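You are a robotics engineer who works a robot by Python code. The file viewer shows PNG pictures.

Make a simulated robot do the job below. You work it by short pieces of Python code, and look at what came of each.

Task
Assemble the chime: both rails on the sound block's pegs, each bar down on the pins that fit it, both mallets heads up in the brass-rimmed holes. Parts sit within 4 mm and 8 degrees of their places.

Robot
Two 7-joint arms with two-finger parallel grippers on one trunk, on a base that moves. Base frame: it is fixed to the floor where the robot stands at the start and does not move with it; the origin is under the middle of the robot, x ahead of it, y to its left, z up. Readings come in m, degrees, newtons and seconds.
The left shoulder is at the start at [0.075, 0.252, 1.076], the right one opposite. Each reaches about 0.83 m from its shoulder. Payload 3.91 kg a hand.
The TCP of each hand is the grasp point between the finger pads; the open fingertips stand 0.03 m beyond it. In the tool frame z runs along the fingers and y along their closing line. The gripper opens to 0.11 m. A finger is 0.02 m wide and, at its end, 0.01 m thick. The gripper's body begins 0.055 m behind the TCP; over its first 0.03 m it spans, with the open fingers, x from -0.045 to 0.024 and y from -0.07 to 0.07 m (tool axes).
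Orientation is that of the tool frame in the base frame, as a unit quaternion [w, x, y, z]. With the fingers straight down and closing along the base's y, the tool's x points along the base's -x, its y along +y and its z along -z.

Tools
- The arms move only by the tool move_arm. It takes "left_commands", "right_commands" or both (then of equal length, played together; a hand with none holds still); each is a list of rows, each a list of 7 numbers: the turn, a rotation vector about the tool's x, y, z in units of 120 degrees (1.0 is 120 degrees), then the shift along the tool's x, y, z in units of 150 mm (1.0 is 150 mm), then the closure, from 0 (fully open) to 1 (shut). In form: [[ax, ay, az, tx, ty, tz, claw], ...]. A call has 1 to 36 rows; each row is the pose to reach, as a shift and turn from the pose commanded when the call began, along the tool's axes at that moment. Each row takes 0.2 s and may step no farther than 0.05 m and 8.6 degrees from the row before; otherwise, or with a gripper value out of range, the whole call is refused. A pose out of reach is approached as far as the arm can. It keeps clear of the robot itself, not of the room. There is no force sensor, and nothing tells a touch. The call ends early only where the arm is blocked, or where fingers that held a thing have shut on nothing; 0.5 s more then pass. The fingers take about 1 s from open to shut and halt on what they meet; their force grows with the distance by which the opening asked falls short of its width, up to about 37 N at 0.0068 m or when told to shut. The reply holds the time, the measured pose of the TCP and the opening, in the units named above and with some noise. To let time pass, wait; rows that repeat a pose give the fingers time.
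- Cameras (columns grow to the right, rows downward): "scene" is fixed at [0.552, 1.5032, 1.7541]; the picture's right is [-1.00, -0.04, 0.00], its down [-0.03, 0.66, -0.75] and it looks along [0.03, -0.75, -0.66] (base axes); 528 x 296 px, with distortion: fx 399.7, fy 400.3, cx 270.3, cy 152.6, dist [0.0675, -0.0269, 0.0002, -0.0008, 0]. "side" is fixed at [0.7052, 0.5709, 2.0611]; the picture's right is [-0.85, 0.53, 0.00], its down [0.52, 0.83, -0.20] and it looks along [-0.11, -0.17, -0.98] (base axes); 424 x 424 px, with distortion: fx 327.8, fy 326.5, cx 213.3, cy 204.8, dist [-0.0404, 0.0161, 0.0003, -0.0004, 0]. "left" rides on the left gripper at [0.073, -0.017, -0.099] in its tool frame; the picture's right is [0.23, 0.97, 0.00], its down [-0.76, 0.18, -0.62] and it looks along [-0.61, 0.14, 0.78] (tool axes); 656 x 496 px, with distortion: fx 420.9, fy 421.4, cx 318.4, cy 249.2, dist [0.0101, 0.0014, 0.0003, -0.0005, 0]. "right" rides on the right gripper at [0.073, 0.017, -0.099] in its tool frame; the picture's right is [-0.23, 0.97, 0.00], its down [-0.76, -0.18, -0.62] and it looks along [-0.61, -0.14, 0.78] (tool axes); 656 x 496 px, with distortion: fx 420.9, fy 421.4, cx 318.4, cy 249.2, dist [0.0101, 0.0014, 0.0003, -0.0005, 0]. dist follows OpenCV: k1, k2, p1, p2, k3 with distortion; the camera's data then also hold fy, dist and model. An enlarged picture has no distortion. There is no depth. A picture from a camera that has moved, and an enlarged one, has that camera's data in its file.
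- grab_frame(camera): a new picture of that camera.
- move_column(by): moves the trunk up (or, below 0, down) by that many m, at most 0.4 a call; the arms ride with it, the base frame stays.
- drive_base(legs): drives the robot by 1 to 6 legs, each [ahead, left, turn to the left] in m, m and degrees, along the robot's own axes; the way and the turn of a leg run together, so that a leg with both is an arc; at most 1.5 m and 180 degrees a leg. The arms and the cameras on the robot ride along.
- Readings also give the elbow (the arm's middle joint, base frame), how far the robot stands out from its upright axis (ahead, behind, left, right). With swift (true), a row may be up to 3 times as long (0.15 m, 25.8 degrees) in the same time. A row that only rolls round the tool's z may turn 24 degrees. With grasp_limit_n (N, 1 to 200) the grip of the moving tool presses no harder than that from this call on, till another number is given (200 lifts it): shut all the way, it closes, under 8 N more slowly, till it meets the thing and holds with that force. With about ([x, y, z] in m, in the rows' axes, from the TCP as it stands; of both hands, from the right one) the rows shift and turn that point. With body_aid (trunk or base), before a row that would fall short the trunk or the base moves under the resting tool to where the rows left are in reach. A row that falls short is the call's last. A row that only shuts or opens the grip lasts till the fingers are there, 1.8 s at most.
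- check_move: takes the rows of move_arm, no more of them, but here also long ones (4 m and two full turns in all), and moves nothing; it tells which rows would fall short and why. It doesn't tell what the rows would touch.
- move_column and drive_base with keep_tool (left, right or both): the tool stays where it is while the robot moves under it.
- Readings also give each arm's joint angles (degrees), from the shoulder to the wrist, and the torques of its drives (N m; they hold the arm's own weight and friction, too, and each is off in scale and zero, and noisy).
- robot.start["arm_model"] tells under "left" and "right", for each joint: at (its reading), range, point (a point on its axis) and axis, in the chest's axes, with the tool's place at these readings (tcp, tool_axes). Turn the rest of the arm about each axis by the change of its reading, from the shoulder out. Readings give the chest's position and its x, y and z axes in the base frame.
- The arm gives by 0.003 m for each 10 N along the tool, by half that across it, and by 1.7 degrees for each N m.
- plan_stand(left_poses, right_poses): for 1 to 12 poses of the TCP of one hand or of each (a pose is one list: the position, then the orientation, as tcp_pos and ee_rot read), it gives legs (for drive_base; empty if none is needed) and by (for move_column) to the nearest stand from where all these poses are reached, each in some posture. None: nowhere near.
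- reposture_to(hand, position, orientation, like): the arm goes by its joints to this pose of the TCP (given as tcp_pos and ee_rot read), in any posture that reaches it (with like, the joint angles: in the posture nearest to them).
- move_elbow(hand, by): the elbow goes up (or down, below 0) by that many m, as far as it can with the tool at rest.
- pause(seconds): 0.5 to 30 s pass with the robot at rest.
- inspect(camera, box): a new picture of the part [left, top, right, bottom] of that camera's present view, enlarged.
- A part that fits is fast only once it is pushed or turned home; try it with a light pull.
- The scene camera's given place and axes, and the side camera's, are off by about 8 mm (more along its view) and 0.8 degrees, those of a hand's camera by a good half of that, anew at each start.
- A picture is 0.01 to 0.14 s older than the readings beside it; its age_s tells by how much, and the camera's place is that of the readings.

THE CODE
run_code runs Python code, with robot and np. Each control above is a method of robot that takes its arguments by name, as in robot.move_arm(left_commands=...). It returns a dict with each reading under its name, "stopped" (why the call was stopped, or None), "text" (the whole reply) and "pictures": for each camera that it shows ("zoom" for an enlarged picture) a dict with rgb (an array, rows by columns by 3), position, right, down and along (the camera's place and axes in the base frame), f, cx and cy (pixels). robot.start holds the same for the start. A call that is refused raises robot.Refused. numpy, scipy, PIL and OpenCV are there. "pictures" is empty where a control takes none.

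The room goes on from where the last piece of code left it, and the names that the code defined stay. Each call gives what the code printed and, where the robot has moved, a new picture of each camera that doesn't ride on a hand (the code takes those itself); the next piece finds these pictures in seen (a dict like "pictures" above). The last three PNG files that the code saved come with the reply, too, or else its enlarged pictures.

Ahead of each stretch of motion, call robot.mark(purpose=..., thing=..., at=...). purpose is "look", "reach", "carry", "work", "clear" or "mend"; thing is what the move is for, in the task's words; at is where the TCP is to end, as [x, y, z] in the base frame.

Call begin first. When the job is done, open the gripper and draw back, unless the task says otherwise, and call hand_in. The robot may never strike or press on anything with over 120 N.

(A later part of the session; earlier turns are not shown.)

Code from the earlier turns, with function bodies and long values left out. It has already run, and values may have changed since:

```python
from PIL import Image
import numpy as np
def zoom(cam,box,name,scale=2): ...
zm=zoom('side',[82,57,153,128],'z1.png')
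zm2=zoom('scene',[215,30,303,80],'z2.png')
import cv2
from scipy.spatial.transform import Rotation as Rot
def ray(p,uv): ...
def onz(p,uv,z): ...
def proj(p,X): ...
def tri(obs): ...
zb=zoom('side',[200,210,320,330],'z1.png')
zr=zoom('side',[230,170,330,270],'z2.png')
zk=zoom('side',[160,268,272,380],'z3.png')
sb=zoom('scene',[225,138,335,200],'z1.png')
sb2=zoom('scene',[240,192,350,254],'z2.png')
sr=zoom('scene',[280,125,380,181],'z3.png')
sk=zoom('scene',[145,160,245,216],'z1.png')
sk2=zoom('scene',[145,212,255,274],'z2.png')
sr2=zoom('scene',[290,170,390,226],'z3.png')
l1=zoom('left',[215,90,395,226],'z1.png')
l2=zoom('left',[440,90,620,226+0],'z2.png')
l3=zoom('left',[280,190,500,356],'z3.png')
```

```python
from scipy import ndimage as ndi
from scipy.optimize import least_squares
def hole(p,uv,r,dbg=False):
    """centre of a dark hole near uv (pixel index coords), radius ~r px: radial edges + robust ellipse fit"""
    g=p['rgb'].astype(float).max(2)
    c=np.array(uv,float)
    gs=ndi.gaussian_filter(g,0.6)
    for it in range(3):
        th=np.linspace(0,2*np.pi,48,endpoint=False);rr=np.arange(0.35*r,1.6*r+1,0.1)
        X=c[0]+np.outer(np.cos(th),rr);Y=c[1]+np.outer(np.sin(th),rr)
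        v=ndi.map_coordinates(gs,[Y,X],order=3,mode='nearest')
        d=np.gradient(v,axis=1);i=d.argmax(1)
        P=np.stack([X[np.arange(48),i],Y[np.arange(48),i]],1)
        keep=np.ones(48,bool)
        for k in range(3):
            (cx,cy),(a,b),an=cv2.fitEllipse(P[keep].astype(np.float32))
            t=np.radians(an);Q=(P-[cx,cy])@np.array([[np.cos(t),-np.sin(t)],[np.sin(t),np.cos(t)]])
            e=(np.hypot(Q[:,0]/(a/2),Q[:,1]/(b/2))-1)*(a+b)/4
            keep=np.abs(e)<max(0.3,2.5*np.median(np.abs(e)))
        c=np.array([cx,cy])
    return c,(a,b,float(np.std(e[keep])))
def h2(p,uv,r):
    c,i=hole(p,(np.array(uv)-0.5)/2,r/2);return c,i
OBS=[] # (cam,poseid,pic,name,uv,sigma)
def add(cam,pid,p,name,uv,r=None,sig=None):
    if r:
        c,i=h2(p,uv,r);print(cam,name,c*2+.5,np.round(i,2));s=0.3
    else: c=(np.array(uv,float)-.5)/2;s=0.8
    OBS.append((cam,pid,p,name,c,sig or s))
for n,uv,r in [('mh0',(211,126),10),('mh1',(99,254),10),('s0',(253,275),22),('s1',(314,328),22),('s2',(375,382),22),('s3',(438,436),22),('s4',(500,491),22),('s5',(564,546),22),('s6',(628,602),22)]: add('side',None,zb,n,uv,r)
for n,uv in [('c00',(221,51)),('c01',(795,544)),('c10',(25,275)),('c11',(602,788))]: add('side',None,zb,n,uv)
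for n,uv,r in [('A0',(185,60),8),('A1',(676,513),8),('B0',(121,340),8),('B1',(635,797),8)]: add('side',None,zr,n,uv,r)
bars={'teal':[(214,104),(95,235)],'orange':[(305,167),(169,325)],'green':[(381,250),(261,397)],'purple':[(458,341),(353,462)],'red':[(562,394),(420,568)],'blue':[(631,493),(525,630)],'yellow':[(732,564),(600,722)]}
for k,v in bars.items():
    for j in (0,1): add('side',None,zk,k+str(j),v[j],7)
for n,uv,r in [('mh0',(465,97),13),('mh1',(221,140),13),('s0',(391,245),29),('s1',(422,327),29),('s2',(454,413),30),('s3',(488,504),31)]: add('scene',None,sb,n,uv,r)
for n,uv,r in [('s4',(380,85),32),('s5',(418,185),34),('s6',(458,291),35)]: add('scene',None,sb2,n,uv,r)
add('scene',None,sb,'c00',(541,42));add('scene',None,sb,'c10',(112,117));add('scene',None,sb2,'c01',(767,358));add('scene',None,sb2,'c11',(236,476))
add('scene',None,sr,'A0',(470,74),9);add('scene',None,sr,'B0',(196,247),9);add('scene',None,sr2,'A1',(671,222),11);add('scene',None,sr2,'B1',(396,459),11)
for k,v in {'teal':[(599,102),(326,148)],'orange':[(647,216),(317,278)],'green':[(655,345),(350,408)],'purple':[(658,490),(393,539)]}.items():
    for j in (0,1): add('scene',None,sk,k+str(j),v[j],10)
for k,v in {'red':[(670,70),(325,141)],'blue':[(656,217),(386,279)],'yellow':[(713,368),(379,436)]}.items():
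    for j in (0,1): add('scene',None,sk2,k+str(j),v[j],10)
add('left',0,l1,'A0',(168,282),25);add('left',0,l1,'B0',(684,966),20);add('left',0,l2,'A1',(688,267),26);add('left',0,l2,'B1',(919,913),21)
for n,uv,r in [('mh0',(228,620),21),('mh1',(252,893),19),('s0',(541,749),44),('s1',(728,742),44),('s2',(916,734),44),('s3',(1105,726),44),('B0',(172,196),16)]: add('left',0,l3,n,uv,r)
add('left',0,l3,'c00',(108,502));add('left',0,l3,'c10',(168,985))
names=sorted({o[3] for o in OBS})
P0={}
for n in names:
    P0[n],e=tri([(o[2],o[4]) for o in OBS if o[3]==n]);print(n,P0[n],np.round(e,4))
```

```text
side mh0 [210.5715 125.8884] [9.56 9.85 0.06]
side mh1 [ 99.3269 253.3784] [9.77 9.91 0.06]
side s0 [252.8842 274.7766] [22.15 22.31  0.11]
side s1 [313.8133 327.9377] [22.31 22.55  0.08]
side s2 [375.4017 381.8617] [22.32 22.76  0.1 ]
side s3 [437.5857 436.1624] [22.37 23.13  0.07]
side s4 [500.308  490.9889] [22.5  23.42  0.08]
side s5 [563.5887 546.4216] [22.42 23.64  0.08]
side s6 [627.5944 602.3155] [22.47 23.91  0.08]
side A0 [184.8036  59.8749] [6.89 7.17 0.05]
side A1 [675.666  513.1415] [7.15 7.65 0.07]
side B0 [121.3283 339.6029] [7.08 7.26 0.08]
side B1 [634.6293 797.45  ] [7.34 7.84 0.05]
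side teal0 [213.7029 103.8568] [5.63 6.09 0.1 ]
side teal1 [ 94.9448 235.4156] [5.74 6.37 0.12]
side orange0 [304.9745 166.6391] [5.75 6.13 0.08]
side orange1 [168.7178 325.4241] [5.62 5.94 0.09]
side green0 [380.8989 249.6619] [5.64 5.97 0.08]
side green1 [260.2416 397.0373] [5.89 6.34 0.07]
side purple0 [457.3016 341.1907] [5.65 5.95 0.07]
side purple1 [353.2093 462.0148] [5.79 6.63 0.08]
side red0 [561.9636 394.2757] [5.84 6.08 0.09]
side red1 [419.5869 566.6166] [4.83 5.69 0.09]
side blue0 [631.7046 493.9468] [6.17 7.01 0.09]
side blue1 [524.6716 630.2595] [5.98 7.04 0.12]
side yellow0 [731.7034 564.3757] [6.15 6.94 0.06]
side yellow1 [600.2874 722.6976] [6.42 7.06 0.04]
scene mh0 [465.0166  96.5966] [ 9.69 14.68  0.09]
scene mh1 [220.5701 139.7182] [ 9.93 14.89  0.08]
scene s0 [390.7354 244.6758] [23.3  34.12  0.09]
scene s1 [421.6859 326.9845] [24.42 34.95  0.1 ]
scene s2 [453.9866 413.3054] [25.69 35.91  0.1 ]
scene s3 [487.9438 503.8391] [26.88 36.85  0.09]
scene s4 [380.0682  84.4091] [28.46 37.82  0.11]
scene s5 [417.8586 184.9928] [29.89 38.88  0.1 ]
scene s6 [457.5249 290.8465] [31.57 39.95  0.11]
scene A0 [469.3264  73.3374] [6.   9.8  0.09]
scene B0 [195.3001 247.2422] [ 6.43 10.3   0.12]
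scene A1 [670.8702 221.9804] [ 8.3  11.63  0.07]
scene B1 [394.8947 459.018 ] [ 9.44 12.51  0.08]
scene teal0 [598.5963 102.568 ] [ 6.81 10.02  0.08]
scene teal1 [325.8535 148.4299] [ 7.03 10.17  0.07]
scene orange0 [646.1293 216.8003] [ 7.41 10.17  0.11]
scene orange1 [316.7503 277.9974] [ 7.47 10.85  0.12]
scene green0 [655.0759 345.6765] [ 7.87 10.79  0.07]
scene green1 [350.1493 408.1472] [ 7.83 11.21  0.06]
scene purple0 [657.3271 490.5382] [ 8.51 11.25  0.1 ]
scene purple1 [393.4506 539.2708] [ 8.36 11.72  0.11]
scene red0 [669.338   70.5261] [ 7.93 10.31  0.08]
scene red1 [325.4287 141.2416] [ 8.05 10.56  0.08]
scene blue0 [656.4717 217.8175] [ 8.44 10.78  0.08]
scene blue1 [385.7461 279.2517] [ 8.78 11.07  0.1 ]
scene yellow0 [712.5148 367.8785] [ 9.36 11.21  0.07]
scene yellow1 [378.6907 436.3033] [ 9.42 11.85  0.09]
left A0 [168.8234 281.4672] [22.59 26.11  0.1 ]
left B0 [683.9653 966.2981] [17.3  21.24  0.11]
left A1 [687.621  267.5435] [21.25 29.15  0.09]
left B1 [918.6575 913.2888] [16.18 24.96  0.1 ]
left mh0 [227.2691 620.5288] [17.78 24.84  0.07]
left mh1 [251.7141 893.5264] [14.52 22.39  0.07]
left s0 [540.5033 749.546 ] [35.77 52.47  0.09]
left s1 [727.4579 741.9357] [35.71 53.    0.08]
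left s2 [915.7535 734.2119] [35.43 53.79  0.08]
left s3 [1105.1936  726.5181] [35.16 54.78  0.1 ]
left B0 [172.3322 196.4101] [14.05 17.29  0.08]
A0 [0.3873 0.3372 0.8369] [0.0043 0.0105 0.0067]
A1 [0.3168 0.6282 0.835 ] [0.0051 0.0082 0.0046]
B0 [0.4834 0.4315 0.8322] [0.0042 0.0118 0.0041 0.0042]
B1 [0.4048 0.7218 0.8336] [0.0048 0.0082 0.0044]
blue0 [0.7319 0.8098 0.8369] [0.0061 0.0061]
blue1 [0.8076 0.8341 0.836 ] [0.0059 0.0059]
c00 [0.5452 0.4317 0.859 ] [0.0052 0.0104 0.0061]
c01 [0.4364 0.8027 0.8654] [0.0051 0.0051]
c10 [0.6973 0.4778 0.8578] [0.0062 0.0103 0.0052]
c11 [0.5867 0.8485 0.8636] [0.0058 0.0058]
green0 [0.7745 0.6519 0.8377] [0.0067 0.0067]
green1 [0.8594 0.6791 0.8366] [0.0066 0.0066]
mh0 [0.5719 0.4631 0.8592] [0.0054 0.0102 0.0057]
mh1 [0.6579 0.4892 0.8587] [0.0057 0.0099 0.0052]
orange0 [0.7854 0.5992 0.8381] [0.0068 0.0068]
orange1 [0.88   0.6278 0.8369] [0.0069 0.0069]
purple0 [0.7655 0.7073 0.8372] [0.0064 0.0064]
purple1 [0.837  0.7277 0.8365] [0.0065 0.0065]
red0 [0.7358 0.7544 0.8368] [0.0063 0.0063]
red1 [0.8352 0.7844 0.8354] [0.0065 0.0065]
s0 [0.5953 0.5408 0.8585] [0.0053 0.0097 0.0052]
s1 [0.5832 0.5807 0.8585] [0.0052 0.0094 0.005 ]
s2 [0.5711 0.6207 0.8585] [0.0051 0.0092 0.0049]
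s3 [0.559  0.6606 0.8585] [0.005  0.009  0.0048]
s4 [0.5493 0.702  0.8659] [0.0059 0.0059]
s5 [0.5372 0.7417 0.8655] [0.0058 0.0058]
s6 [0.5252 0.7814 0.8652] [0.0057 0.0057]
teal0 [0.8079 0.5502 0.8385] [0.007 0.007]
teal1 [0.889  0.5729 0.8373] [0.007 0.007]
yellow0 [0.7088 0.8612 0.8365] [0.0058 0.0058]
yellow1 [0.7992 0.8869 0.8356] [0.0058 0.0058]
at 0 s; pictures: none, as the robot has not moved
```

```python
for i in range(4):
    r=robot.grab_frame(camera='left')
    p=r['pictures']['left']
    print([k for k in r.keys()] if i==0 else '', r.get('time'), r.get('left_tcp_pos'),r.get('left_ee_rot'),p['position'],p['along'])
print(r['text'])
CAMS=['side','scene','left','right']
def Rm(p): 
    M=np.array([p['right'],p['down'],p['along']],float).T
    u,s,vt=np.linalg.svd(M);return u@vt
def corr(p,c):
    R=Rm(p);q=dict(p);q['position']=np.array(p['position'])+R@c[:3];R2=R@Rot.from_rotvec(c[3:6]).as_matrix()
    q['right'],q['down'],q['along']=R2.T;return q
def group(n):
    if n[0] in 'cs' and n[1].isdigit() or n.startswith('mh'): return 'block'
    if n in('A0','A1','B0','B1'): return 'rail'
    if n[:-1] in bars: return 'bar'
    return GROUP.get(n)
GROUP={}
CAL={c:np.zeros(6) for c in CAMS};PTS=dict(P0);POSE={}
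def BA(verbose=True,sp=0.0004,sr_=np.radians(0.08)):
    global ZG
    names=sorted({o[3] for o in OBS});gs=sorted({group(n) for n in names}-{None});pids=sorted({o[1] for o in OBS if o[1] is not None})
    idx={};x0=[]
    for c in CAMS: idx[c]=len(x0);x0+=list(CAL[c])
    for g in gs: idx['g',g]=len(x0);x0.append(np.mean([PTS[n][2] for n in names if group(n)==g]))
    for n in names: idx['p',n]=len(x0);x0+=list(PTS[n][:2 if group(n) else 3])
    for k in pids: idx['k',k]=len(x0);x0+=list(POSE.get(k,np.zeros(6)))
    def pt(x,n):
        i=idx['p',n];g=group(n)
        return np.array([x[i],x[i+1],x[idx['g',g]] if g else x[i+2]])
    bypic={}
    for o in OBS: bypic.setdefault(id(o[2]),[]).append(o)
    def res(x):
        R=[]
        for L in bypic.values():
            cam,k,p=L[0][:3];c=x[idx[cam]:idx[cam]+6]
            if k is not None: c=c+x[idx['k',k]:idx['k',k]+6]
            q=corr(p,c)
            R.append(((proj(q,np.array([pt(x,o[3]) for o in L]))-np.array([o[4] for o in L]))/np.array([[o[5]] for o in L])).ravel())
        for c in CAMS:
            s=1 if c in('side','scene') else .55
            R.append(x[idx[c]:idx[c]+6]/(s*np.array([.005,.005,.009,.008,.008,.008])))
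        for k in pids: R.append(x[idx['k',k]:idx['k',k]+6]/np.array([sp]*3+[sr_]*3))
        return np.concatenate(R)
    s=least_squares(res,np.array(x0),x_scale=1e-3,loss='soft_l1',f_scale=2.5);x=s.x
    sd=np.sqrt(np.diag(np.linalg.pinv(s.jac.T@s.jac)))
    for c in CAMS: CAL[c]=x[idx[c]:idx[c]+6]
    for n in names: PTS[n]=pt(x,n)
    for k in pids: POSE[k]=x[idx['k',k]:idx['k',k]+6]
    ZG={g:x[idx['g',g]] for g in gs}
    if verbose:
        print('rms',np.sqrt(np.mean(s.fun**2)))
        for c in CAMS: print(c,CAL[c],'+-',sd[idx[c]:idx[c]+6])
        print({g:(round(ZG[g],4),round(sd[idx['g',g]],4)) for g in gs})
        order=[o for L in bypic.values() for o in L]
        for j,o in enumerate(order):
            e=s.fun[2*j:2*j+2]
            if np.abs(e).max()>3: print(' big',o[0],o[1],o[3],e*o[5])
BA()
for n in names: print(n,PTS[n])
for k in list(bars)+['A','B']:
    d=PTS[k+'1']-PTS[k+'0'];print(k,np.linalg.norm(d),np.degrees(np.arctan2(d[1],d[0])),(PTS[k+'1']+PTS[k+'0'])/2)
```

```text
['stopped', 'text', 'taken', 'pictures'] None None None [0.1992 0.3785 1.2414] [ 0.6064  0.1418 -0.7824]
 None None None [0.1992 0.3785 1.2414] [ 0.6064  0.1418 -0.7824]
 None None None [0.1992 0.3785 1.2414] [ 0.6064  0.1418 -0.7824]
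 None None None [0.1992 0.3785 1.2414] [ 0.6064  0.1418 -0.7824]
taken
rms 0.40290971342434795
side [-0.0018  0.0019 -0.0011  0.0008 -0.0026  0.0012] +- [0.0034 0.0032 0.0054 0.0019 0.0022 0.003 ]
scene [ 0.0051  0.002   0.0006 -0.0066  0.0039  0.0068] +- [0.0039 0.0033 0.0064 0.0007 0.0024 0.0022]
left [-0.0007  0.0007 -0.0001  0.0058 -0.0033 -0.    ] +- [0.0025 0.0026 0.0034 0.0021 0.0025 0.0026]
right [ 0.  0.  0.  0. -0. -0.] +- [0.0027 0.0028 0.0049 0.0044 0.0044 0.0044]
{'bar': (np.float64(0.8218), np.float64(0.004)), 'block': (np.float64(0.8491), np.float64(0.004)), 'rail': (np.float64(0.823), np.float64(0.0041))}
A0 [0.3844 0.3346 0.823 ]
A1 [0.3141 0.6304 0.823 ]
B0 [0.4826 0.4304 0.823 ]
B1 [0.4032 0.7242 0.823 ]
blue0 [0.7315 0.8095 0.8218]
blue1 [0.8079 0.8337 0.8218]
c00 [0.5433 0.4303 0.8491]
c01 [0.4322 0.804  0.8491]
c10 [0.6961 0.4761 0.8491]
c11 [0.5848 0.8498 0.8491]
green0 [0.774  0.6497 0.8218]
green1 [0.8598 0.677  0.8218]
mh0 [0.5706 0.462  0.8491]
mh1 [0.6569 0.4879 0.8491]
orange0 [0.7847 0.5964 0.8218]
orange1 [0.8805 0.625  0.8218]
purple0 [0.765  0.7059 0.8218]
purple1 [0.8373 0.7262 0.8218]
red0 [0.7352 0.7537 0.8218]
red1 [0.8356 0.7837 0.8218]
s0 [0.5941 0.5402 0.8491]
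s1 [0.5821 0.5805 0.8491]
s2 [0.5701 0.6208 0.8491]
s3 [0.5581 0.6612 0.8491]
s4 [0.5461 0.7015 0.8491]
s5 [0.5341 0.7418 0.8491]
s6 [0.5221 0.782  0.8491]
teal0 [0.8073 0.5465 0.8218]
teal1 [0.8893 0.5694 0.8218]
yellow0 [0.7083 0.8616 0.8218]
yellow1 [0.7998 0.8871 0.8218]
teal 0.08510407123030367 15.60898370439668 [0.8483 0.558  0.8218]
orange 0.09990740223458806 16.641557670767156 [0.8326 0.6107 0.8218]
green 0.09002314035990756 17.626971570187358 [0.8169 0.6634 0.8218]
purple 0.07513384346856218 15.664717216502899 [0.8012 0.716  0.8218]
red 0.10483902424142154 16.62384925612153 [0.7854 0.7687 0.8218]
blue 0.08015976683243271 17.600093663348733 [0.7697 0.8216 0.8218]
yellow 0.09495426887102688 15.591575129459063 [0.754  0.8743 0.8218]
A 0.30408815326584343 103.37807169231249 [0.3492 0.4825 0.823 ]
B 0.3043289420991234 105.11970517145014 [0.4429 0.5773 0.823 ]
at 0 s; pictures: none, as the robot has not moved
```

```python
def C(p,cam,k=None): return corr(p,CAL[cam]+(POSE.get(k,0) if k is not None else 0))
U=lambda uv:(np.array(uv,float)-.5)/2
Zb,Zr,Zk,Zm=[C(p,'side') for p in (zb,zr,zk,zm)]
Sb,Sb2,Sr,Sr2,Sk,Sk2,Sm=[C(p,'scene') for p in (sb,sb2,sr,sr2,sk,sk2,zm2)]
L1,L2,L3=[C(p,'left',0) for p in (l1,l2,l3)]
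def zat(p,uv,xy):
    o,d=ray(p,U(uv));t=(np.array(xy[:2])-o[:2])@d[:2]/(d[:2]@d[:2]);return o+t*d
print('peg tips')
print(tri([(Zb,U((262,188))),(Sb,U((472,143))),(L3,U((427,693)))]))
print(tri([(Zb,U((171,293))),(Sb,U((271,179))),(L3,U((432,914)))]))
print(tri([(Zb,U((740,555))),(Sb2,U((662,284)))]))
print(tri([(Zb,U((607,723))),(Sb2,U((304,361)))]))
zt=ZG['block']
print('peg base',onz(Sb,U((471.5,176)),zt),onz(Sb,U((271.5,213)),zt),onz(Sb2,U((659.5,319)),zt),onz(Sb2,U((303.5,397)),zt))
print('table',zat(Sb2,(754,448),PTS['c01']),zat(Sb2,(237,565),PTS['c11']),zat(L3,(118,374),PTS['c00']))
c=[onz(Sr2,U(u),ZG['rail']) for u in [(374,490),(436,479)]];print('rail end',c,np.linalg.norm(c[0]-c[1]),zat(Sr2,(371,535),c[0]),zat(Sr2,(431,524),c[1]))
c=[onz(L1,U(u),ZG['rail']) for u in [(91,221),(108,341)]];print('rail end',c,np.linalg.norm(c[0]-c[1]),zat(L1,(115,171),c[0]))
for u in [(348,282),(647,280),(945,278),(1243,276)]: 
    X=onz(L1,U(u),ZG['rail']);print('pin',X,np.linalg.norm(X-PTS['A0']))
for u in [(204,271),(504,269)]: 
    X=onz(L2,U(u),ZG['rail']);print('pin',X,np.linalg.norm(X-PTS['A0']))
print('pintip',tri([(L2,U((544,315))),(Sr2,U((648,124))),(Zr,U((642,469)))]))
c=[onz(Sk2,U(u),ZG['bar']) for u in [(238,427),(245,505),(854,379),(838,306)]];print('bar',c,[np.linalg.norm(c[i]-c[i-1]) for i in range(4)],zat(Sk2,(249,522),c[1]))
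print('mallet heads',tri([(Zm,U((221,571))),(Sm,U((311,266)))]),tri([(Zm,U((390,634))),(Sm,U((399,331)))]))
print('mallet ends',tri([(Zm,U((418,182))),(Sm,U((650,158)))]),tri([(Zm,U((585,242))),(Sm,U((741,218)))]))
print('dia: head',74/2/Zm['f']*1.4,'stick',29/2/Zm['f']*1.4)
for n,d,p in [('mh0',9.7,Zb),('A0',7.05,Zr),('green0',5.9,Zk)]: print(n,d/p['f']*((PTS[n]-p['position'])@p['along']))
print('A0',26.1/L1['f']*((PTS['A0']-L1['position'])@L1['along']),'pin',14/L1['f']*((PTS['A0']-L1['position'])@L1['along']),'peg',13.5/L3['f']*((PTS['s0']-L1['position'])@L1['along']))
S0=C(robot.start['pictures']['side'],'side')
print('table edge',[onz(S0,u,0.803) for u in [(352,249),(50,0),(243,387),(0,170)]])
zs=zoom('side',[40,170,200,330],'z1.png');ss=zoom('scene',[80,30,330,170],'z2.png')
```

```text
peg tips
(array([0.567 , 0.505 , 0.8651]), [0.00027862220528898445, 0.00019671791941951538, 0.0002029060456913737])
(array([0.6363, 0.5258, 0.8651]), [0.000511280198161679, 0.0004366440180844218, 0.00015708496285671918])
(array([0.463 , 0.7904, 0.8649]), [2.4838424047621685e-05, 2.483842404759341e-05])
(array([0.5665, 0.8215, 0.8653]), [6.838182209108043e-05, 6.838182209095374e-05])
peg base [0.5672 0.5043 0.8491] [0.6363 0.5254 0.8491] [0.4627 0.7908 0.8491] [0.5665 0.822  0.8491]
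table [0.4324 0.804  0.8057] [0.5851 0.8498 0.8058] [0.5432 0.4308 0.806 ]
rail end [array([0.4098, 0.7354, 0.823 ]), array([0.3921, 0.7309, 0.823 ])] 0.018228658958284263 [0.4089 0.7355 0.8034] [0.3916 0.731  0.8034]
rail end [array([0.3781, 0.323 , 0.823 ]), array([0.3952, 0.3271, 0.823 ])] 0.017616295278760134 [0.3781 0.3232 0.8036]
pin [0.3788 0.3593 0.823 ] 0.025373421254351818
pin [0.3689 0.4005 0.823 ] 0.06770743741200902
pin [0.3591 0.4415 0.823 ] 0.10984611113131161
pin [0.3494 0.4824 0.823 ] 0.15193063423867073
pin [0.3298 0.5646 0.823 ] 0.23642986719399028
pin [0.3201 0.6054 0.823 ] 0.27840614478481723
pintip (array([0.3201, 0.6055, 0.8389]), [0.0001331804209879363, 0.0002054251504121878, 0.00018033977818558868])
bar [array([0.8402, 0.8851, 0.8218]), array([0.8327, 0.9103, 0.8218]), array([0.6674, 0.8641, 0.8218]), array([0.6745, 0.8392, 0.8218])] [np.float64(0.17197020141878222), np.float64(0.02621697493912891), np.float64(0.17168808741992883), np.float64(0.025879780295971457)] [0.833  0.9104 0.8136]
mallet heads (array([ 0.7457, -0.2595,  0.8293]), [9.90991319446878e-05, 9.909913194477747e-05]) (array([ 0.7064, -0.2062,  0.8295]), [0.0002941054112100022, 0.0002941054112099669])
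mallet ends (array([ 0.6123, -0.3581,  0.8291]), [0.0005990014391140314, 0.000599001439114008]) (array([ 0.5731, -0.3041,  0.8298]), [0.0004653912728324324, 0.0004653912728326104])
dia: head 0.02719445611087778 stick 0.010657286854262914
mh0 0.010360525978246845
A0 0.006607088558901589
green0 0.005790768233701827
A0 0.007389141953841655 pin 0.0039635244196851785 peg 0.00610915368982726
table edge [array([0.2117, 0.7765, 0.803 ]), array([ 0.6942, -0.8808,  0.803 ]), array([0.8331, 0.9638, 0.803 ]), array([ 1.2305, -0.2402,  0.803 ])]
at 0 s; pictures: z1.png, z2.png
```

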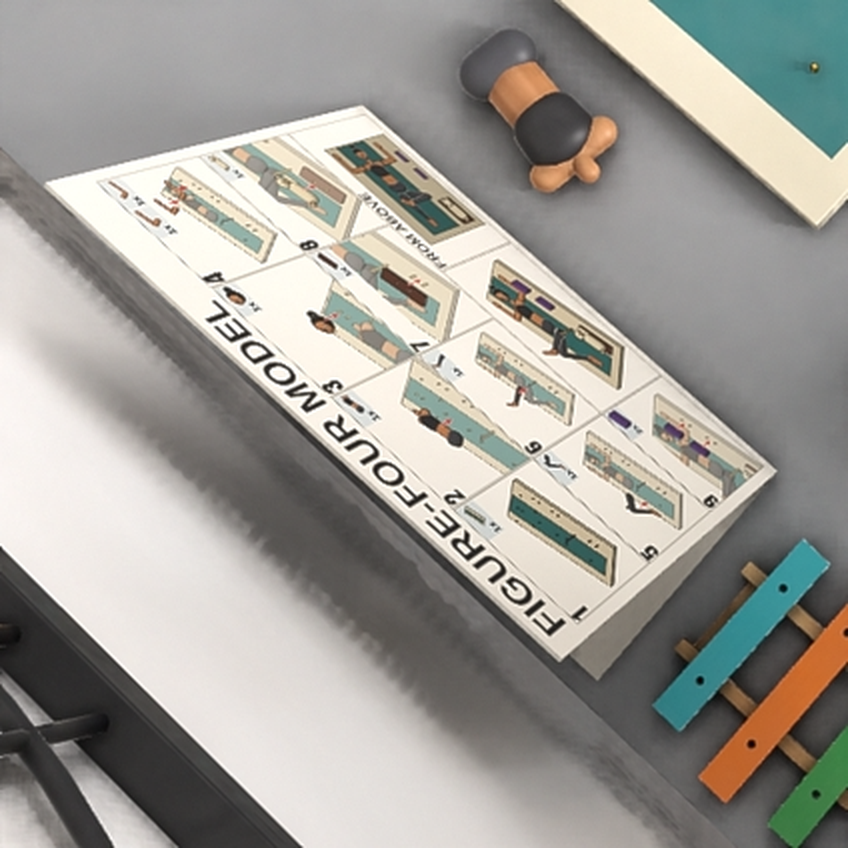

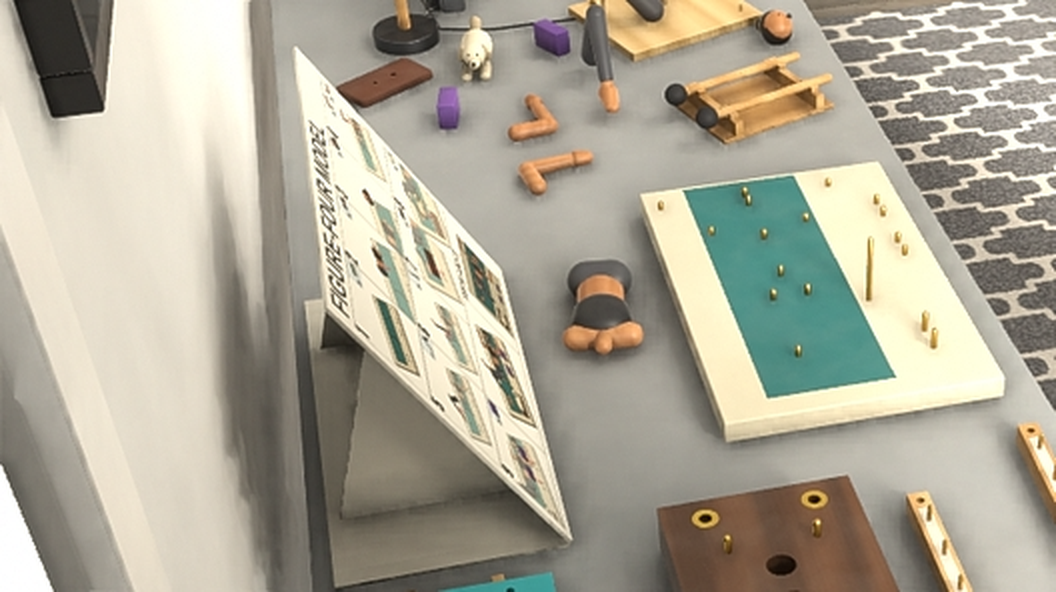

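```python
TH=np.radians(16.6);eu=np.array([np.cos(TH),np.sin(TH),0]);ev=np.array([-np.sin(TH),np.cos(TH),0]);ez=np.array([0,0,1.])
def uv(X): X=np.array(X);return np.array([X@eu,X@ev,X[2]])
def xyz(u,v,z): return u*eu+v*ev+z*ez
Rdown=np.diag([-1.,1,-1])
def ori(yaw,pitch=0):
    # yaw 0: camera toward -x ; pitch>0: fingers lean toward table-forward (eu)
    return Rot.from_rotvec(-ev*np.radians(pitch)).as_matrix()@Rot.from_euler('z',yaw,degrees=True).as_matrix()@Rdown
def quat(R): q=Rot.from_matrix(R).as_quat();return [float(q[3]),*map(float,q[:3])]
def Rq(q): return Rot.from_quat([*q[1:],q[0]]).as_matrix()
def pose(p,R): return [*map(float,p),*quat(R)]
ctr=lambda k:(PTS[k+'0']+PTS[k+'1'])/2
for yaw,pit in [(16.6,0),(16.6,20),(196.6,0),(196.6,30),(196.6,45)]:
    P=[pose(ctr(k)+[0,0,.018],ori(yaw,pit)) for k in ['teal','yellow']]+[pose(PTS[k]+[0,0,.045],ori(yaw,pit)) for k in ['s0','s6']]
    try:
        r=robot.plan_stand(left_poses=P);print(yaw,pit,r['text'])
    except Exception as e: print(e)
P=[pose(ctr(k)+[0,0,.018],ori(15)) for k in ['A','B']]+[pose(xyz(.77,.474,.9),ori(15))]
print(robot.plan_stand(left_poses=P)['text'])
rb=zoom('scene',[290,0,528,296],'z1.png');rb2=zoom('side',[190,0,424,234],'z2.png')
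Zs=C(zs,'side');Ss=C(ss,'scene')
print('stand top',[uv(tri(o)[0]) for o in [[(Zs,U((562,658))),(Ss,U((325,308)))],[(Zs,U((46,184))),(Ss,U((295,46)))],[(Zs,U((776,469))),(Ss,U((571,540)))]]])
```

```text
16.6 0 legs: [[0.3, 0.3, 0.0]]
by: 0.1
16.6 20 legs: [[0.225, 0.3, 0.0]]
by: 0.1
196.6 0 legs: [[0.3, 0.3, 0.0]]
by: 0.1
196.6 30 legs: [[0.225, 0.3, 0.0]]
by: 0.1
196.6 45 legs: [[0.15, 0.225, 0.0], [0.0, 0.0, -15.0]]
by: 0.1
legs: [[0.075, 0.225, 0.0]]
by: 0.1
stand top [array([1.0234, 0.2359, 1.0685]), array([ 1.0281, -0.183 ,  1.0695]), array([0.8724, 0.2321, 0.8092])]
at 0 s; pictures: scene, side, z1.png, z2.png
```

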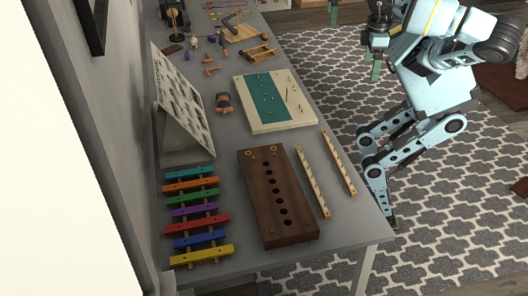

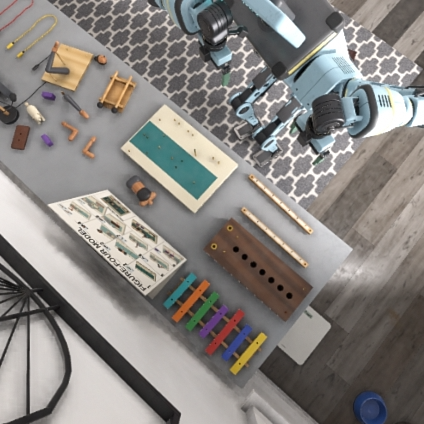

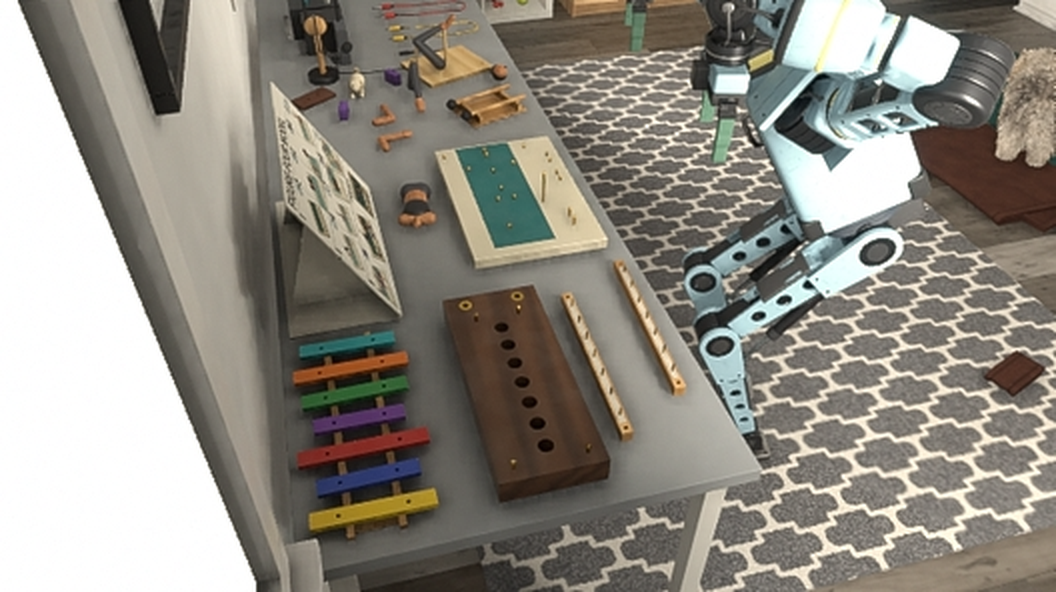

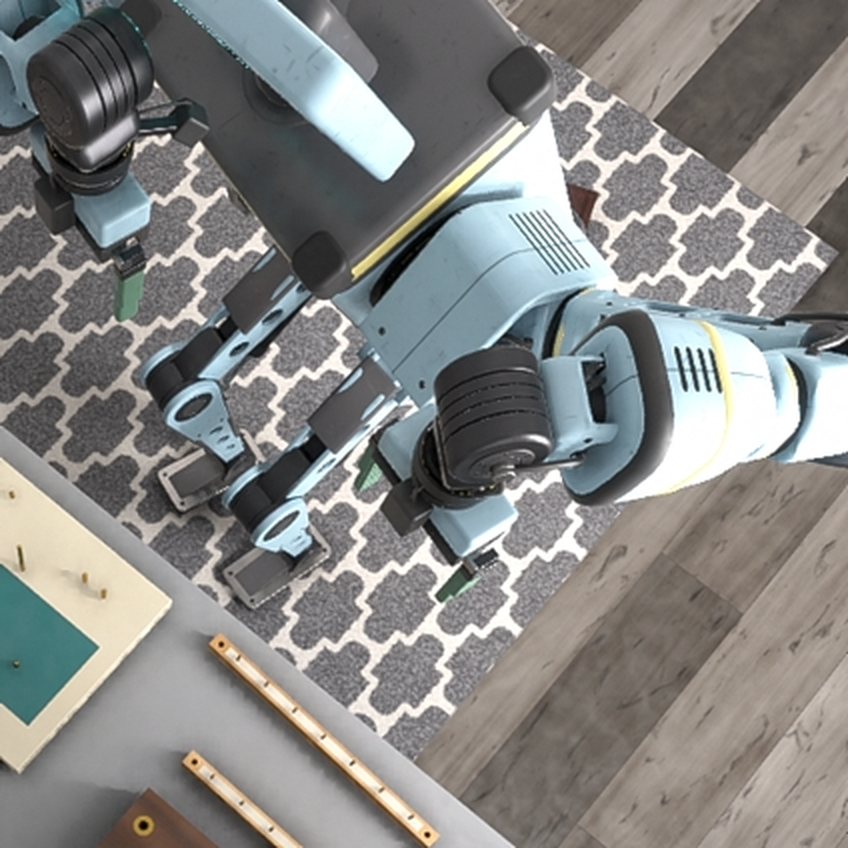

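```python
f1=zoom('left',[40,110,240,262],'a.png');f2=zoom('left',[420,185,620,337],'b.png')
Image.fromarray(np.hstack([f1['rgb'],f2['rgb']])).save('z1.png')
g1=zoom('scene',[300,0,460,90],'z2.png');g2=zoom('side',[275,95,355,175],'z3.png')
```

```text
at 0 s; pictures: z1.png, z2.png, z3.png
```

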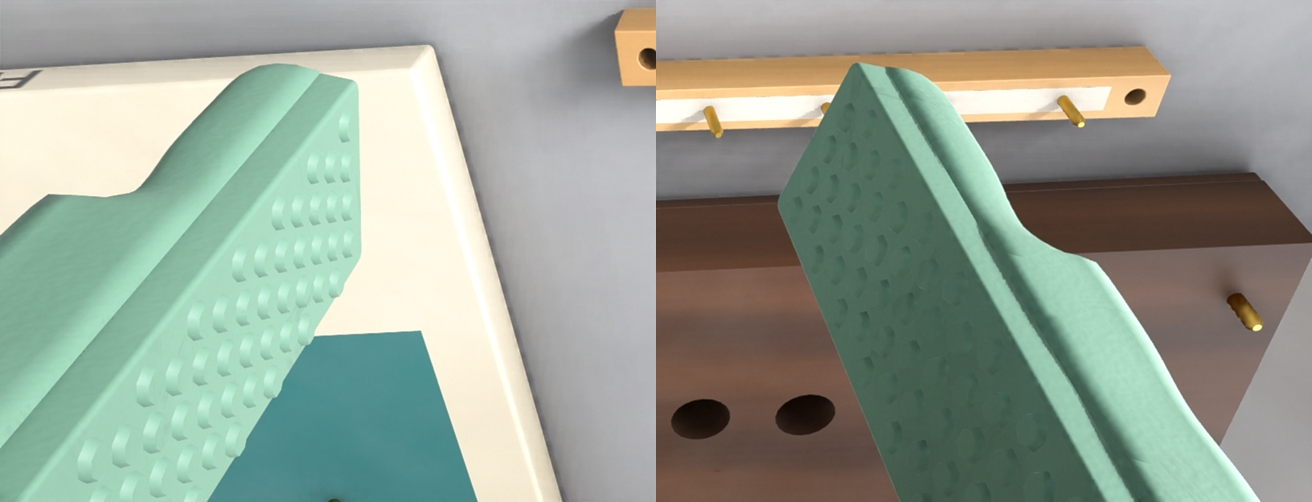

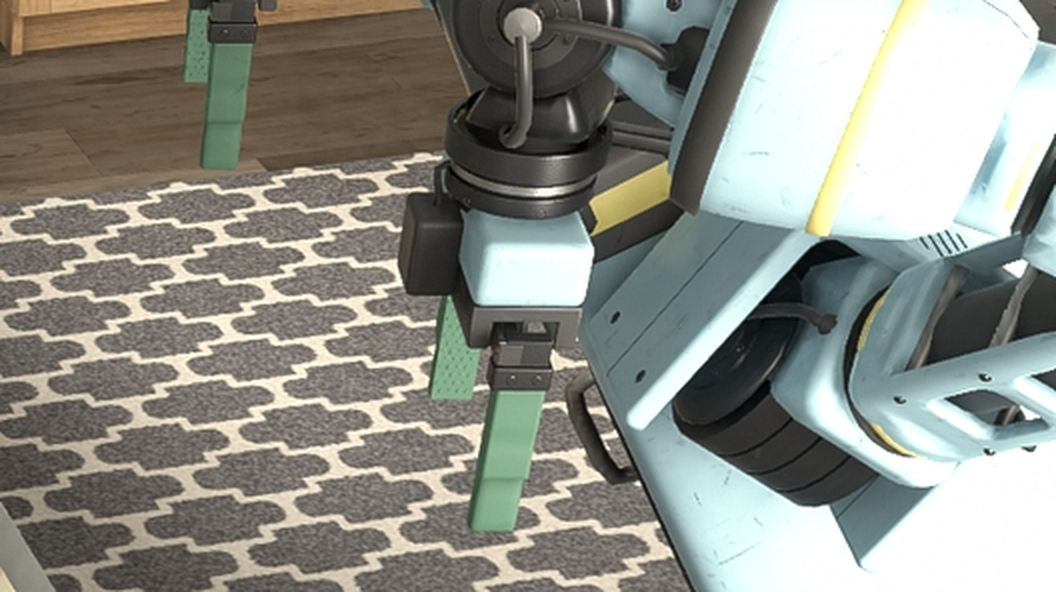

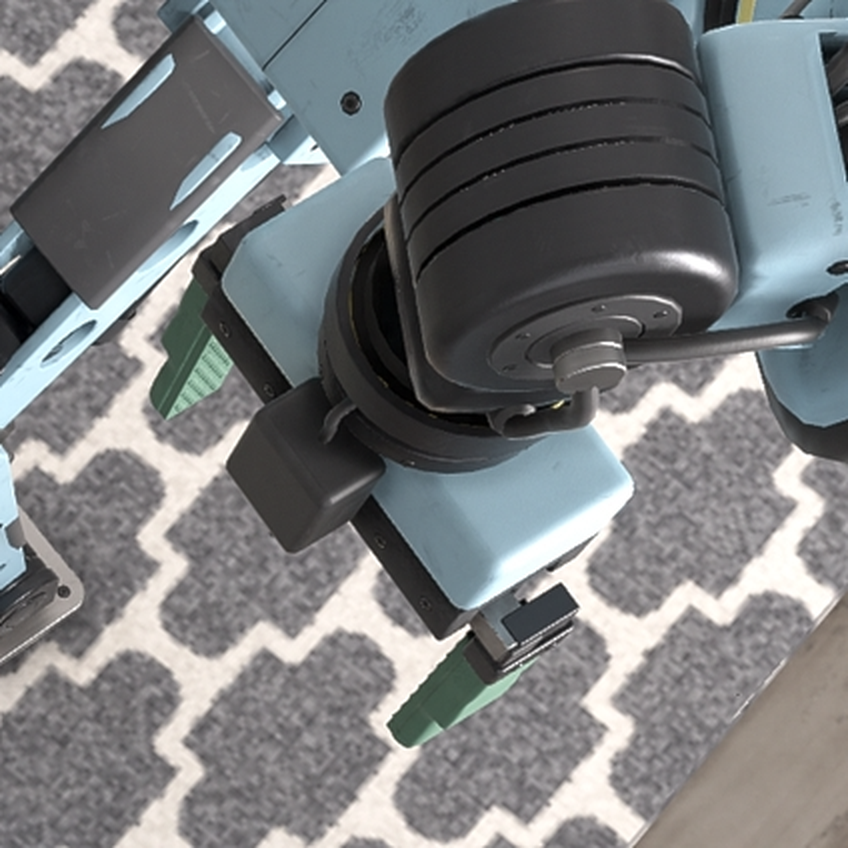

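```python
st=robot.start
tp=np.array(st['left_tcp_pos']);tR=Rq(st['left_ee_rot'])
def totool(q,tp,tR):
    q=dict(q);q['position']=tR.T@(q['position']-tp)
    for k in('right','down','along'): q[k]=tR.T@q[k]
    return q
def onplane(p,uv_,ax,val):
    o,d=ray(p,uv_);return o+d*(val-o[ax])/d[ax]
q=totool(l1,tp,tR);print(q['position'],q['right'],q['down'],q['along'],st['left_ee_rot'])
F1=totool(C(f1,'left',0),tp,tR);F2=totool(C(f2,'left',0),tp,tR)
print([onplane(F1,u,1,-.055) for u in [(358,80),(362,256)]],[onplane(F2,(u[0]-656,u[1]),1,.055) for u in [(858,62),(778,203)]])
print('profile',[onplane(F1,u,0,.01) for u in [(358,80),(320,71),(262,66),(200,115),(138,190),(48,195),(0,240)]])
G1=totool(C(g1,'scene'),tp,tR);G2=totool(C(g2,'side'),tp,tR)
print('scene tips',[onplane(G1,U(u),1,-.055) for u in [(429,400),(472,400)]],[onplane(G1,U(u),1,.063) for u in [(470,531),(515,531)]])
print('side tips',[onplane(G2,U(u),2,.03) for u in [(166,420),(387,724)]])
print('body',tri([(G1,U((475,304))),(G2,U((466,610)))]),tri([(G1,U((591,252))),(G2,U((632,485)))]))
print([onplane(G2,U(u),2,-.115) for u in [(224,275),(468,590),(632,485),(228,468),(290,550)]])
# arm model
AM=st['arm_model']
def fk(h,q):
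    m=AM[h];R=np.eye(3);t=np.zeros(3);pts=[]
    for i in range(7):
        a=np.array(m['axis'][i]);a=a/np.linalg.norm(a);p=np.array(m['point'][i])
        pts.append(R@p+t)
        Ri=Rot.from_rotvec(a*np.radians(q[i]-m['at'][i])).as_matrix()
        t=t+R@(p-Ri@p);R=R@Ri
    return R@np.array(m['tcp'])+t,R@np.array(m['tool_axes']).T,np.array(pts)
cp0=np.array(st['chest position']);cR0=np.array(st['chest axes']).T
p,R,pts=fk('left',st['left_joint angles']);print(cp0+cR0@p,cR0@R,pts@cR0.T+cp0)
```

```text
[ 0.0737 -0.017  -0.0981] [ 0.227   0.974  -0.0006] [-0.7621  0.1771 -0.6228] [-0.6064  0.1418  0.7824] [0.0, 0.0, 1.0, 0.0]
[array([ 0.0129, -0.055 ,  0.0199]), array([-0.0057, -0.055 ,  0.0202])] [array([0.0096, 0.055 , 0.0265]), array([-0.0101,  0.055 ,  0.027 ])]
profile [array([ 0.01  , -0.0568,  0.0257]), array([ 0.01  , -0.0603,  0.0259]), array([ 0.01  , -0.0651,  0.0245]), array([ 0.01  , -0.0662,  0.0132]), array([ 0.01  , -0.0655, -0.0003]), array([ 0.01  , -0.0707, -0.0034]), array([ 0.01  , -0.0708, -0.0103])]
scene tips [array([-0.0112, -0.055 ,  0.0257]), array([ 0.0095, -0.055 ,  0.0254])] [array([-0.0095,  0.063 ,  0.0267]), array([0.0106, 0.063 , 0.0264])]
side tips [array([-0.008 , -0.0568,  0.03  ]), array([-0.0077,  0.0556,  0.03  ])]
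body (array([-0.0228,  0.0553, -0.0806]), [0.0007424301575318927, 0.000742430157531949]) (array([ 0.0217,  0.0538, -0.1039]), [0.00027207063814894673, 0.00027207063814894435])
[array([-0.0381, -0.0458, -0.115 ]), array([-0.0354,  0.0562, -0.115 ]), array([ 0.0158,  0.0554, -0.115 ]), array([-0.0674, -0.0022, -0.115 ]), array([-0.0669,  0.024 , -0.115 ])]
[0.2727 0.3956 1.1431] [[-1.0001 -0.0001 -0.0009]
 [-0.0001  1.     -0.0009]
 [ 0.0009 -0.001  -1.0001]] [[ 0.0748  0.1823  1.0757]
 [ 0.0748  0.2523  1.0757]
 [ 0.0428  0.3302  1.1293]
 [-0.0062  0.5118  1.27  ]
 [ 0.0874  0.4879  1.3052]
 [ 0.2729  0.3958  1.3331]
 [ 0.2727  0.3958  1.2781]]
at 0 s; pictures: none, as the robot has not moved
```

```python
RB=C(rb,'scene');RB2=C(rb2,'side')
for y in (0.12,0.16): print([onplane(RB,U(u),1,y) for u in [(748,128),(803,238),(920,200),(877,250),(718,346)]])
print('handle',[onplane(C(g1,'scene'),U(u),1,0.05) for u in [(570,390),(612,480)]])
print('leg',[uv(onplane(RB,U(u),2,.77)) for u in [(702,492),(727,487)]])
def ik(h,p,R,base,q0,w=0.02,dz=0):
    Rb=Rot.from_euler('z',base[2],degrees=True).as_matrix();cp=Rb@cp0+[base[0],base[1],dz];cR=Rb@cR0
    pl=cR.T@(np.array(p)-cp);Rl=cR.T@R;rg=np.array(AM[h]['range']);q0=np.clip(q0,rg[:,0]+2.01,rg[:,1]-2.01)
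    def f(q):
        a,b,_=fk(h,q);return np.r_[(a-pl)*100,Rot.from_matrix(b.T@Rl).as_rotvec()*20,w*np.radians(q-q0)]
    s=least_squares(f,q0,bounds=(rg[:,0]+2,rg[:,1]-2));a,b,pts=fk(h,s.x)
    return s.x,np.linalg.norm(s.fun[:6])/100,cp+cR@pts[3]
def trace(h,way,q,n=4):
    last=None
    for name,p,R,base in way:
        if last is not None:
            rv=Rot.from_matrix(R@last[1].T).as_rotvec()
            for t in np.linspace(0,1,n+1)[1:-1]:
                q,e,el=ik(h,last[0]+(np.array(p)-last[0])*t,Rot.from_rotvec(rv*t).as_matrix()@last[1],last[2]+(np.array(base)-last[2])*t,q)
        q,e,el=ik(h,p,R,base,q);print(name,np.round(q),round(e,4),'elbow',uv(el));last=(np.array(p),R,np.array(base))
    return q
b1=[*xyz(.12,.09,0)[:2],16.6];b2=[*xyz(.30,.18,0)[:2],16.6]
way=[('st',tp,tR,[0,0,0]),('B',ctr('B')+[0,0,.012],ori(105),b1),('far',xyz(.77,.474,.885),ori(109),b1),('A',ctr('A')+[0,0,.012],ori(103),b1),('near',xyz(.68,.474,.885),ori(103),b1),
('red',ctr('red')+[0,0,.016],ori(16.6,12),b2),('s6',PTS['s6']+[0,0,.045],ori(16.6,12),b2),('yel',ctr('yellow')+[0,0,.016],ori(16.6,12),b2),('teal',ctr('teal')+[0,0,.016],ori(16.6,12),b2),('s0',PTS['s0']+[0,0,.045],ori(16.6,12),b2)]
trace('left',way,np.array(st['left_joint angles']))
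way2=[(a,b,(ori(-75) if a in('B','far','A','near') else c),d) for a,b,c,d in way]
trace('left',way2,np.array(st['left_joint angles']));
```

```text
[array([0.1416, 0.12  , 0.9867]), array([-0.0221,  0.12  ,  0.7305]), array([-0.2324,  0.12  ,  0.83  ]), array([-0.1844,  0.12  ,  0.7022]), array([0.1022, 0.12  , 0.4096])]
[array([0.1533, 0.16  , 1.0089]), array([-0.0056,  0.16  ,  0.76  ]), array([-0.2099,  0.16  ,  0.8567]), array([-0.1632,  0.16  ,  0.7325]), array([0.1151, 0.16  , 0.4485])]
handle [array([0.1351, 0.05  , 0.967 ]), array([0.098 , 0.05  , 0.9059])]
leg [array([0.5088, 0.6794, 0.77  ]), array([0.4698, 0.6808, 0.77  ])]
st [ 62. 129.   1. 124. 138. -98.  26.] 0.0 elbow [0.1404 0.4921 1.2702]
B [-13. 145.  12. 112. 120. -39. 125.] 0.0 elbow [0.4082 0.5281 1.2534]
far [-41. 145.  49.  57. 120. -74. 105.] 0.0 elbow [0.4723 0.5147 1.1456]
A [-22. 123.  37. 139.  87. -62. 160.] 0.0 elbow [0.3662 0.6128 1.171 ]
near [-30. 130.  46.  88. 110. -70. 114.] 0.0 elbow [0.4068 0.5834 1.1681]
red [-47. 144.  57.  67. 104. -59.  27.] 0.0 elbow [0.6552 0.6089 1.118 ]
s6 [-22.  94.  53. 124.  84. -79.  38.] 0.0 elbow [0.422  0.7629 1.0882]
yel [-51. 137.  62.  57. 106. -63.  10.] 0.0 elbow [0.6338 0.6422 1.0974]
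teal [-64. 145.  88.  89.  74. -64.  56.] 0.0746 elbow [0.6632 0.5987 1.0473]
s0 [-59. 134.  91. 131.  79. -90.  85.] 0.0 elbow [0.6272 0.6513 1.0741]
st [ 62. 129.   1. 124. 138. -98.  26.] 0.0 elbow [0.1404 0.4921 1.2702]
B [-18. 132.  26. 112. 106. -52. -47.] 0.0 elbow [0.3912 0.5791 1.206 ]
far [-41. 145.  49.  57. 120. -74. -79.] 0.0 elbow [0.4724 0.5147 1.1455]
A [-22. 123.  36. 139.  87. -62. -18.] 0.0 elbow [0.3664 0.6122 1.1724]
near [-30. 130.  46.  88. 110. -70. -64.] 0.0 elbow [0.407  0.583  1.1688]
red [-45. 145.  52.  67. 108. -57.  26.] 0.0 elbow [0.6568 0.6039 1.1272]
s6 [-15.  94.  45. 124.  84. -78.  38.] 0.0 elbow [0.422  0.7627 1.0916]
yel [-49. 137.  57.  57. 109. -61.   9.] 0.0 elbow [0.6354 0.6395 1.1041]
teal [-64. 145.  88.  89.  74. -64.  56.] 0.0746 elbow [0.6632 0.5987 1.0473]
s0 [-59. 134.  91. 131.  79. -90.  85.] 0.0 elbow [0.6272 0.6513 1.0741]
at 0 s; pictures: none, as the robot has not moved
```

```python
rng=np.random.default_rng(0)
def sols(h,p,R,base,n=25):
    rg=np.array(AM[h]['range']);out=[]
    for i in range(n):
        q,e,el=ik(h,p,R,base,rng.uniform(rg[:,0],rg[:,1]))
        if e<1e-3: out.append((np.min(np.minimum(q-rg[:,0],rg[:,1]-q)),q,el))
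    out.sort(key=lambda a:-a[0])
    for m,q,el in out[:8]: print(round(m),np.round(q),uv(el))
    return out
o=sols('left',ctr('B')+[0,0,.14],ori(-75),b1)
CMD={'left':(np.array([0.2729,0.3955,1.1433]),Rdown.copy()),'right':(np.array(st['right_tcp_pos']),Rdown.copy())}
def row(h,p,R,claw):
    p0,R0=CMD[h];return [*map(float,Rot.from_matrix(R0.T@R).as_rotvec()/np.radians(120)),*map(float,R0.T@(np.array(p)-p0)/.15),float(claw)]
def emu(p,R,b):
    Rb=Rot.from_euler('z',b[2],degrees=True).as_matrix();return Rb.T@(np.array(p)-[b[0],b[1],0]),Rb.T@R
r=robot.check_move(left_commands=[row('left',*emu(p,R,b),0) for n,p,R,b in way2[1:]]);print(r['text'])
```

```text
28 [-25. 118.  62. 111. -75.  87. 134.] [0.352  0.624  1.1628]
25 [-14. 122.  48. 111. 109. -80. -49.] [0.3477 0.6136 1.1967]
25 [-14. 122.  47. 111. -70.  80. 131.] [0.3473 0.6128 1.199 ]
17 [-47. 115.  90. 111.  98. -98. -44.] [0.3615 0.63   1.1085]
2 [ 103.   60.  -53.  111.   89. -113.  -43.] [0.3788 0.618  1.0335]
2 [103.  60. -53. 111. -91. 113. 137.] [0.3786 0.6181 1.0335]
2 [ 168.   57. -136.  111.  -69.   78.  131.] [0.3466 0.6103 1.2051]
2 [  5. 145.  13. 111. -47.  55. 115.] [0.3436 0.5279 1.3103]
left hand would fall short: row 8, 9 (row 8: joint 2 at its end (1 is at the shoulder); short by 0.143 m and 0.0 degrees; another posture of the arm reaches the last pose; with body_aid the robot looks for a place from which the rows are in reach)
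at 0 s; pictures: scene, side
```

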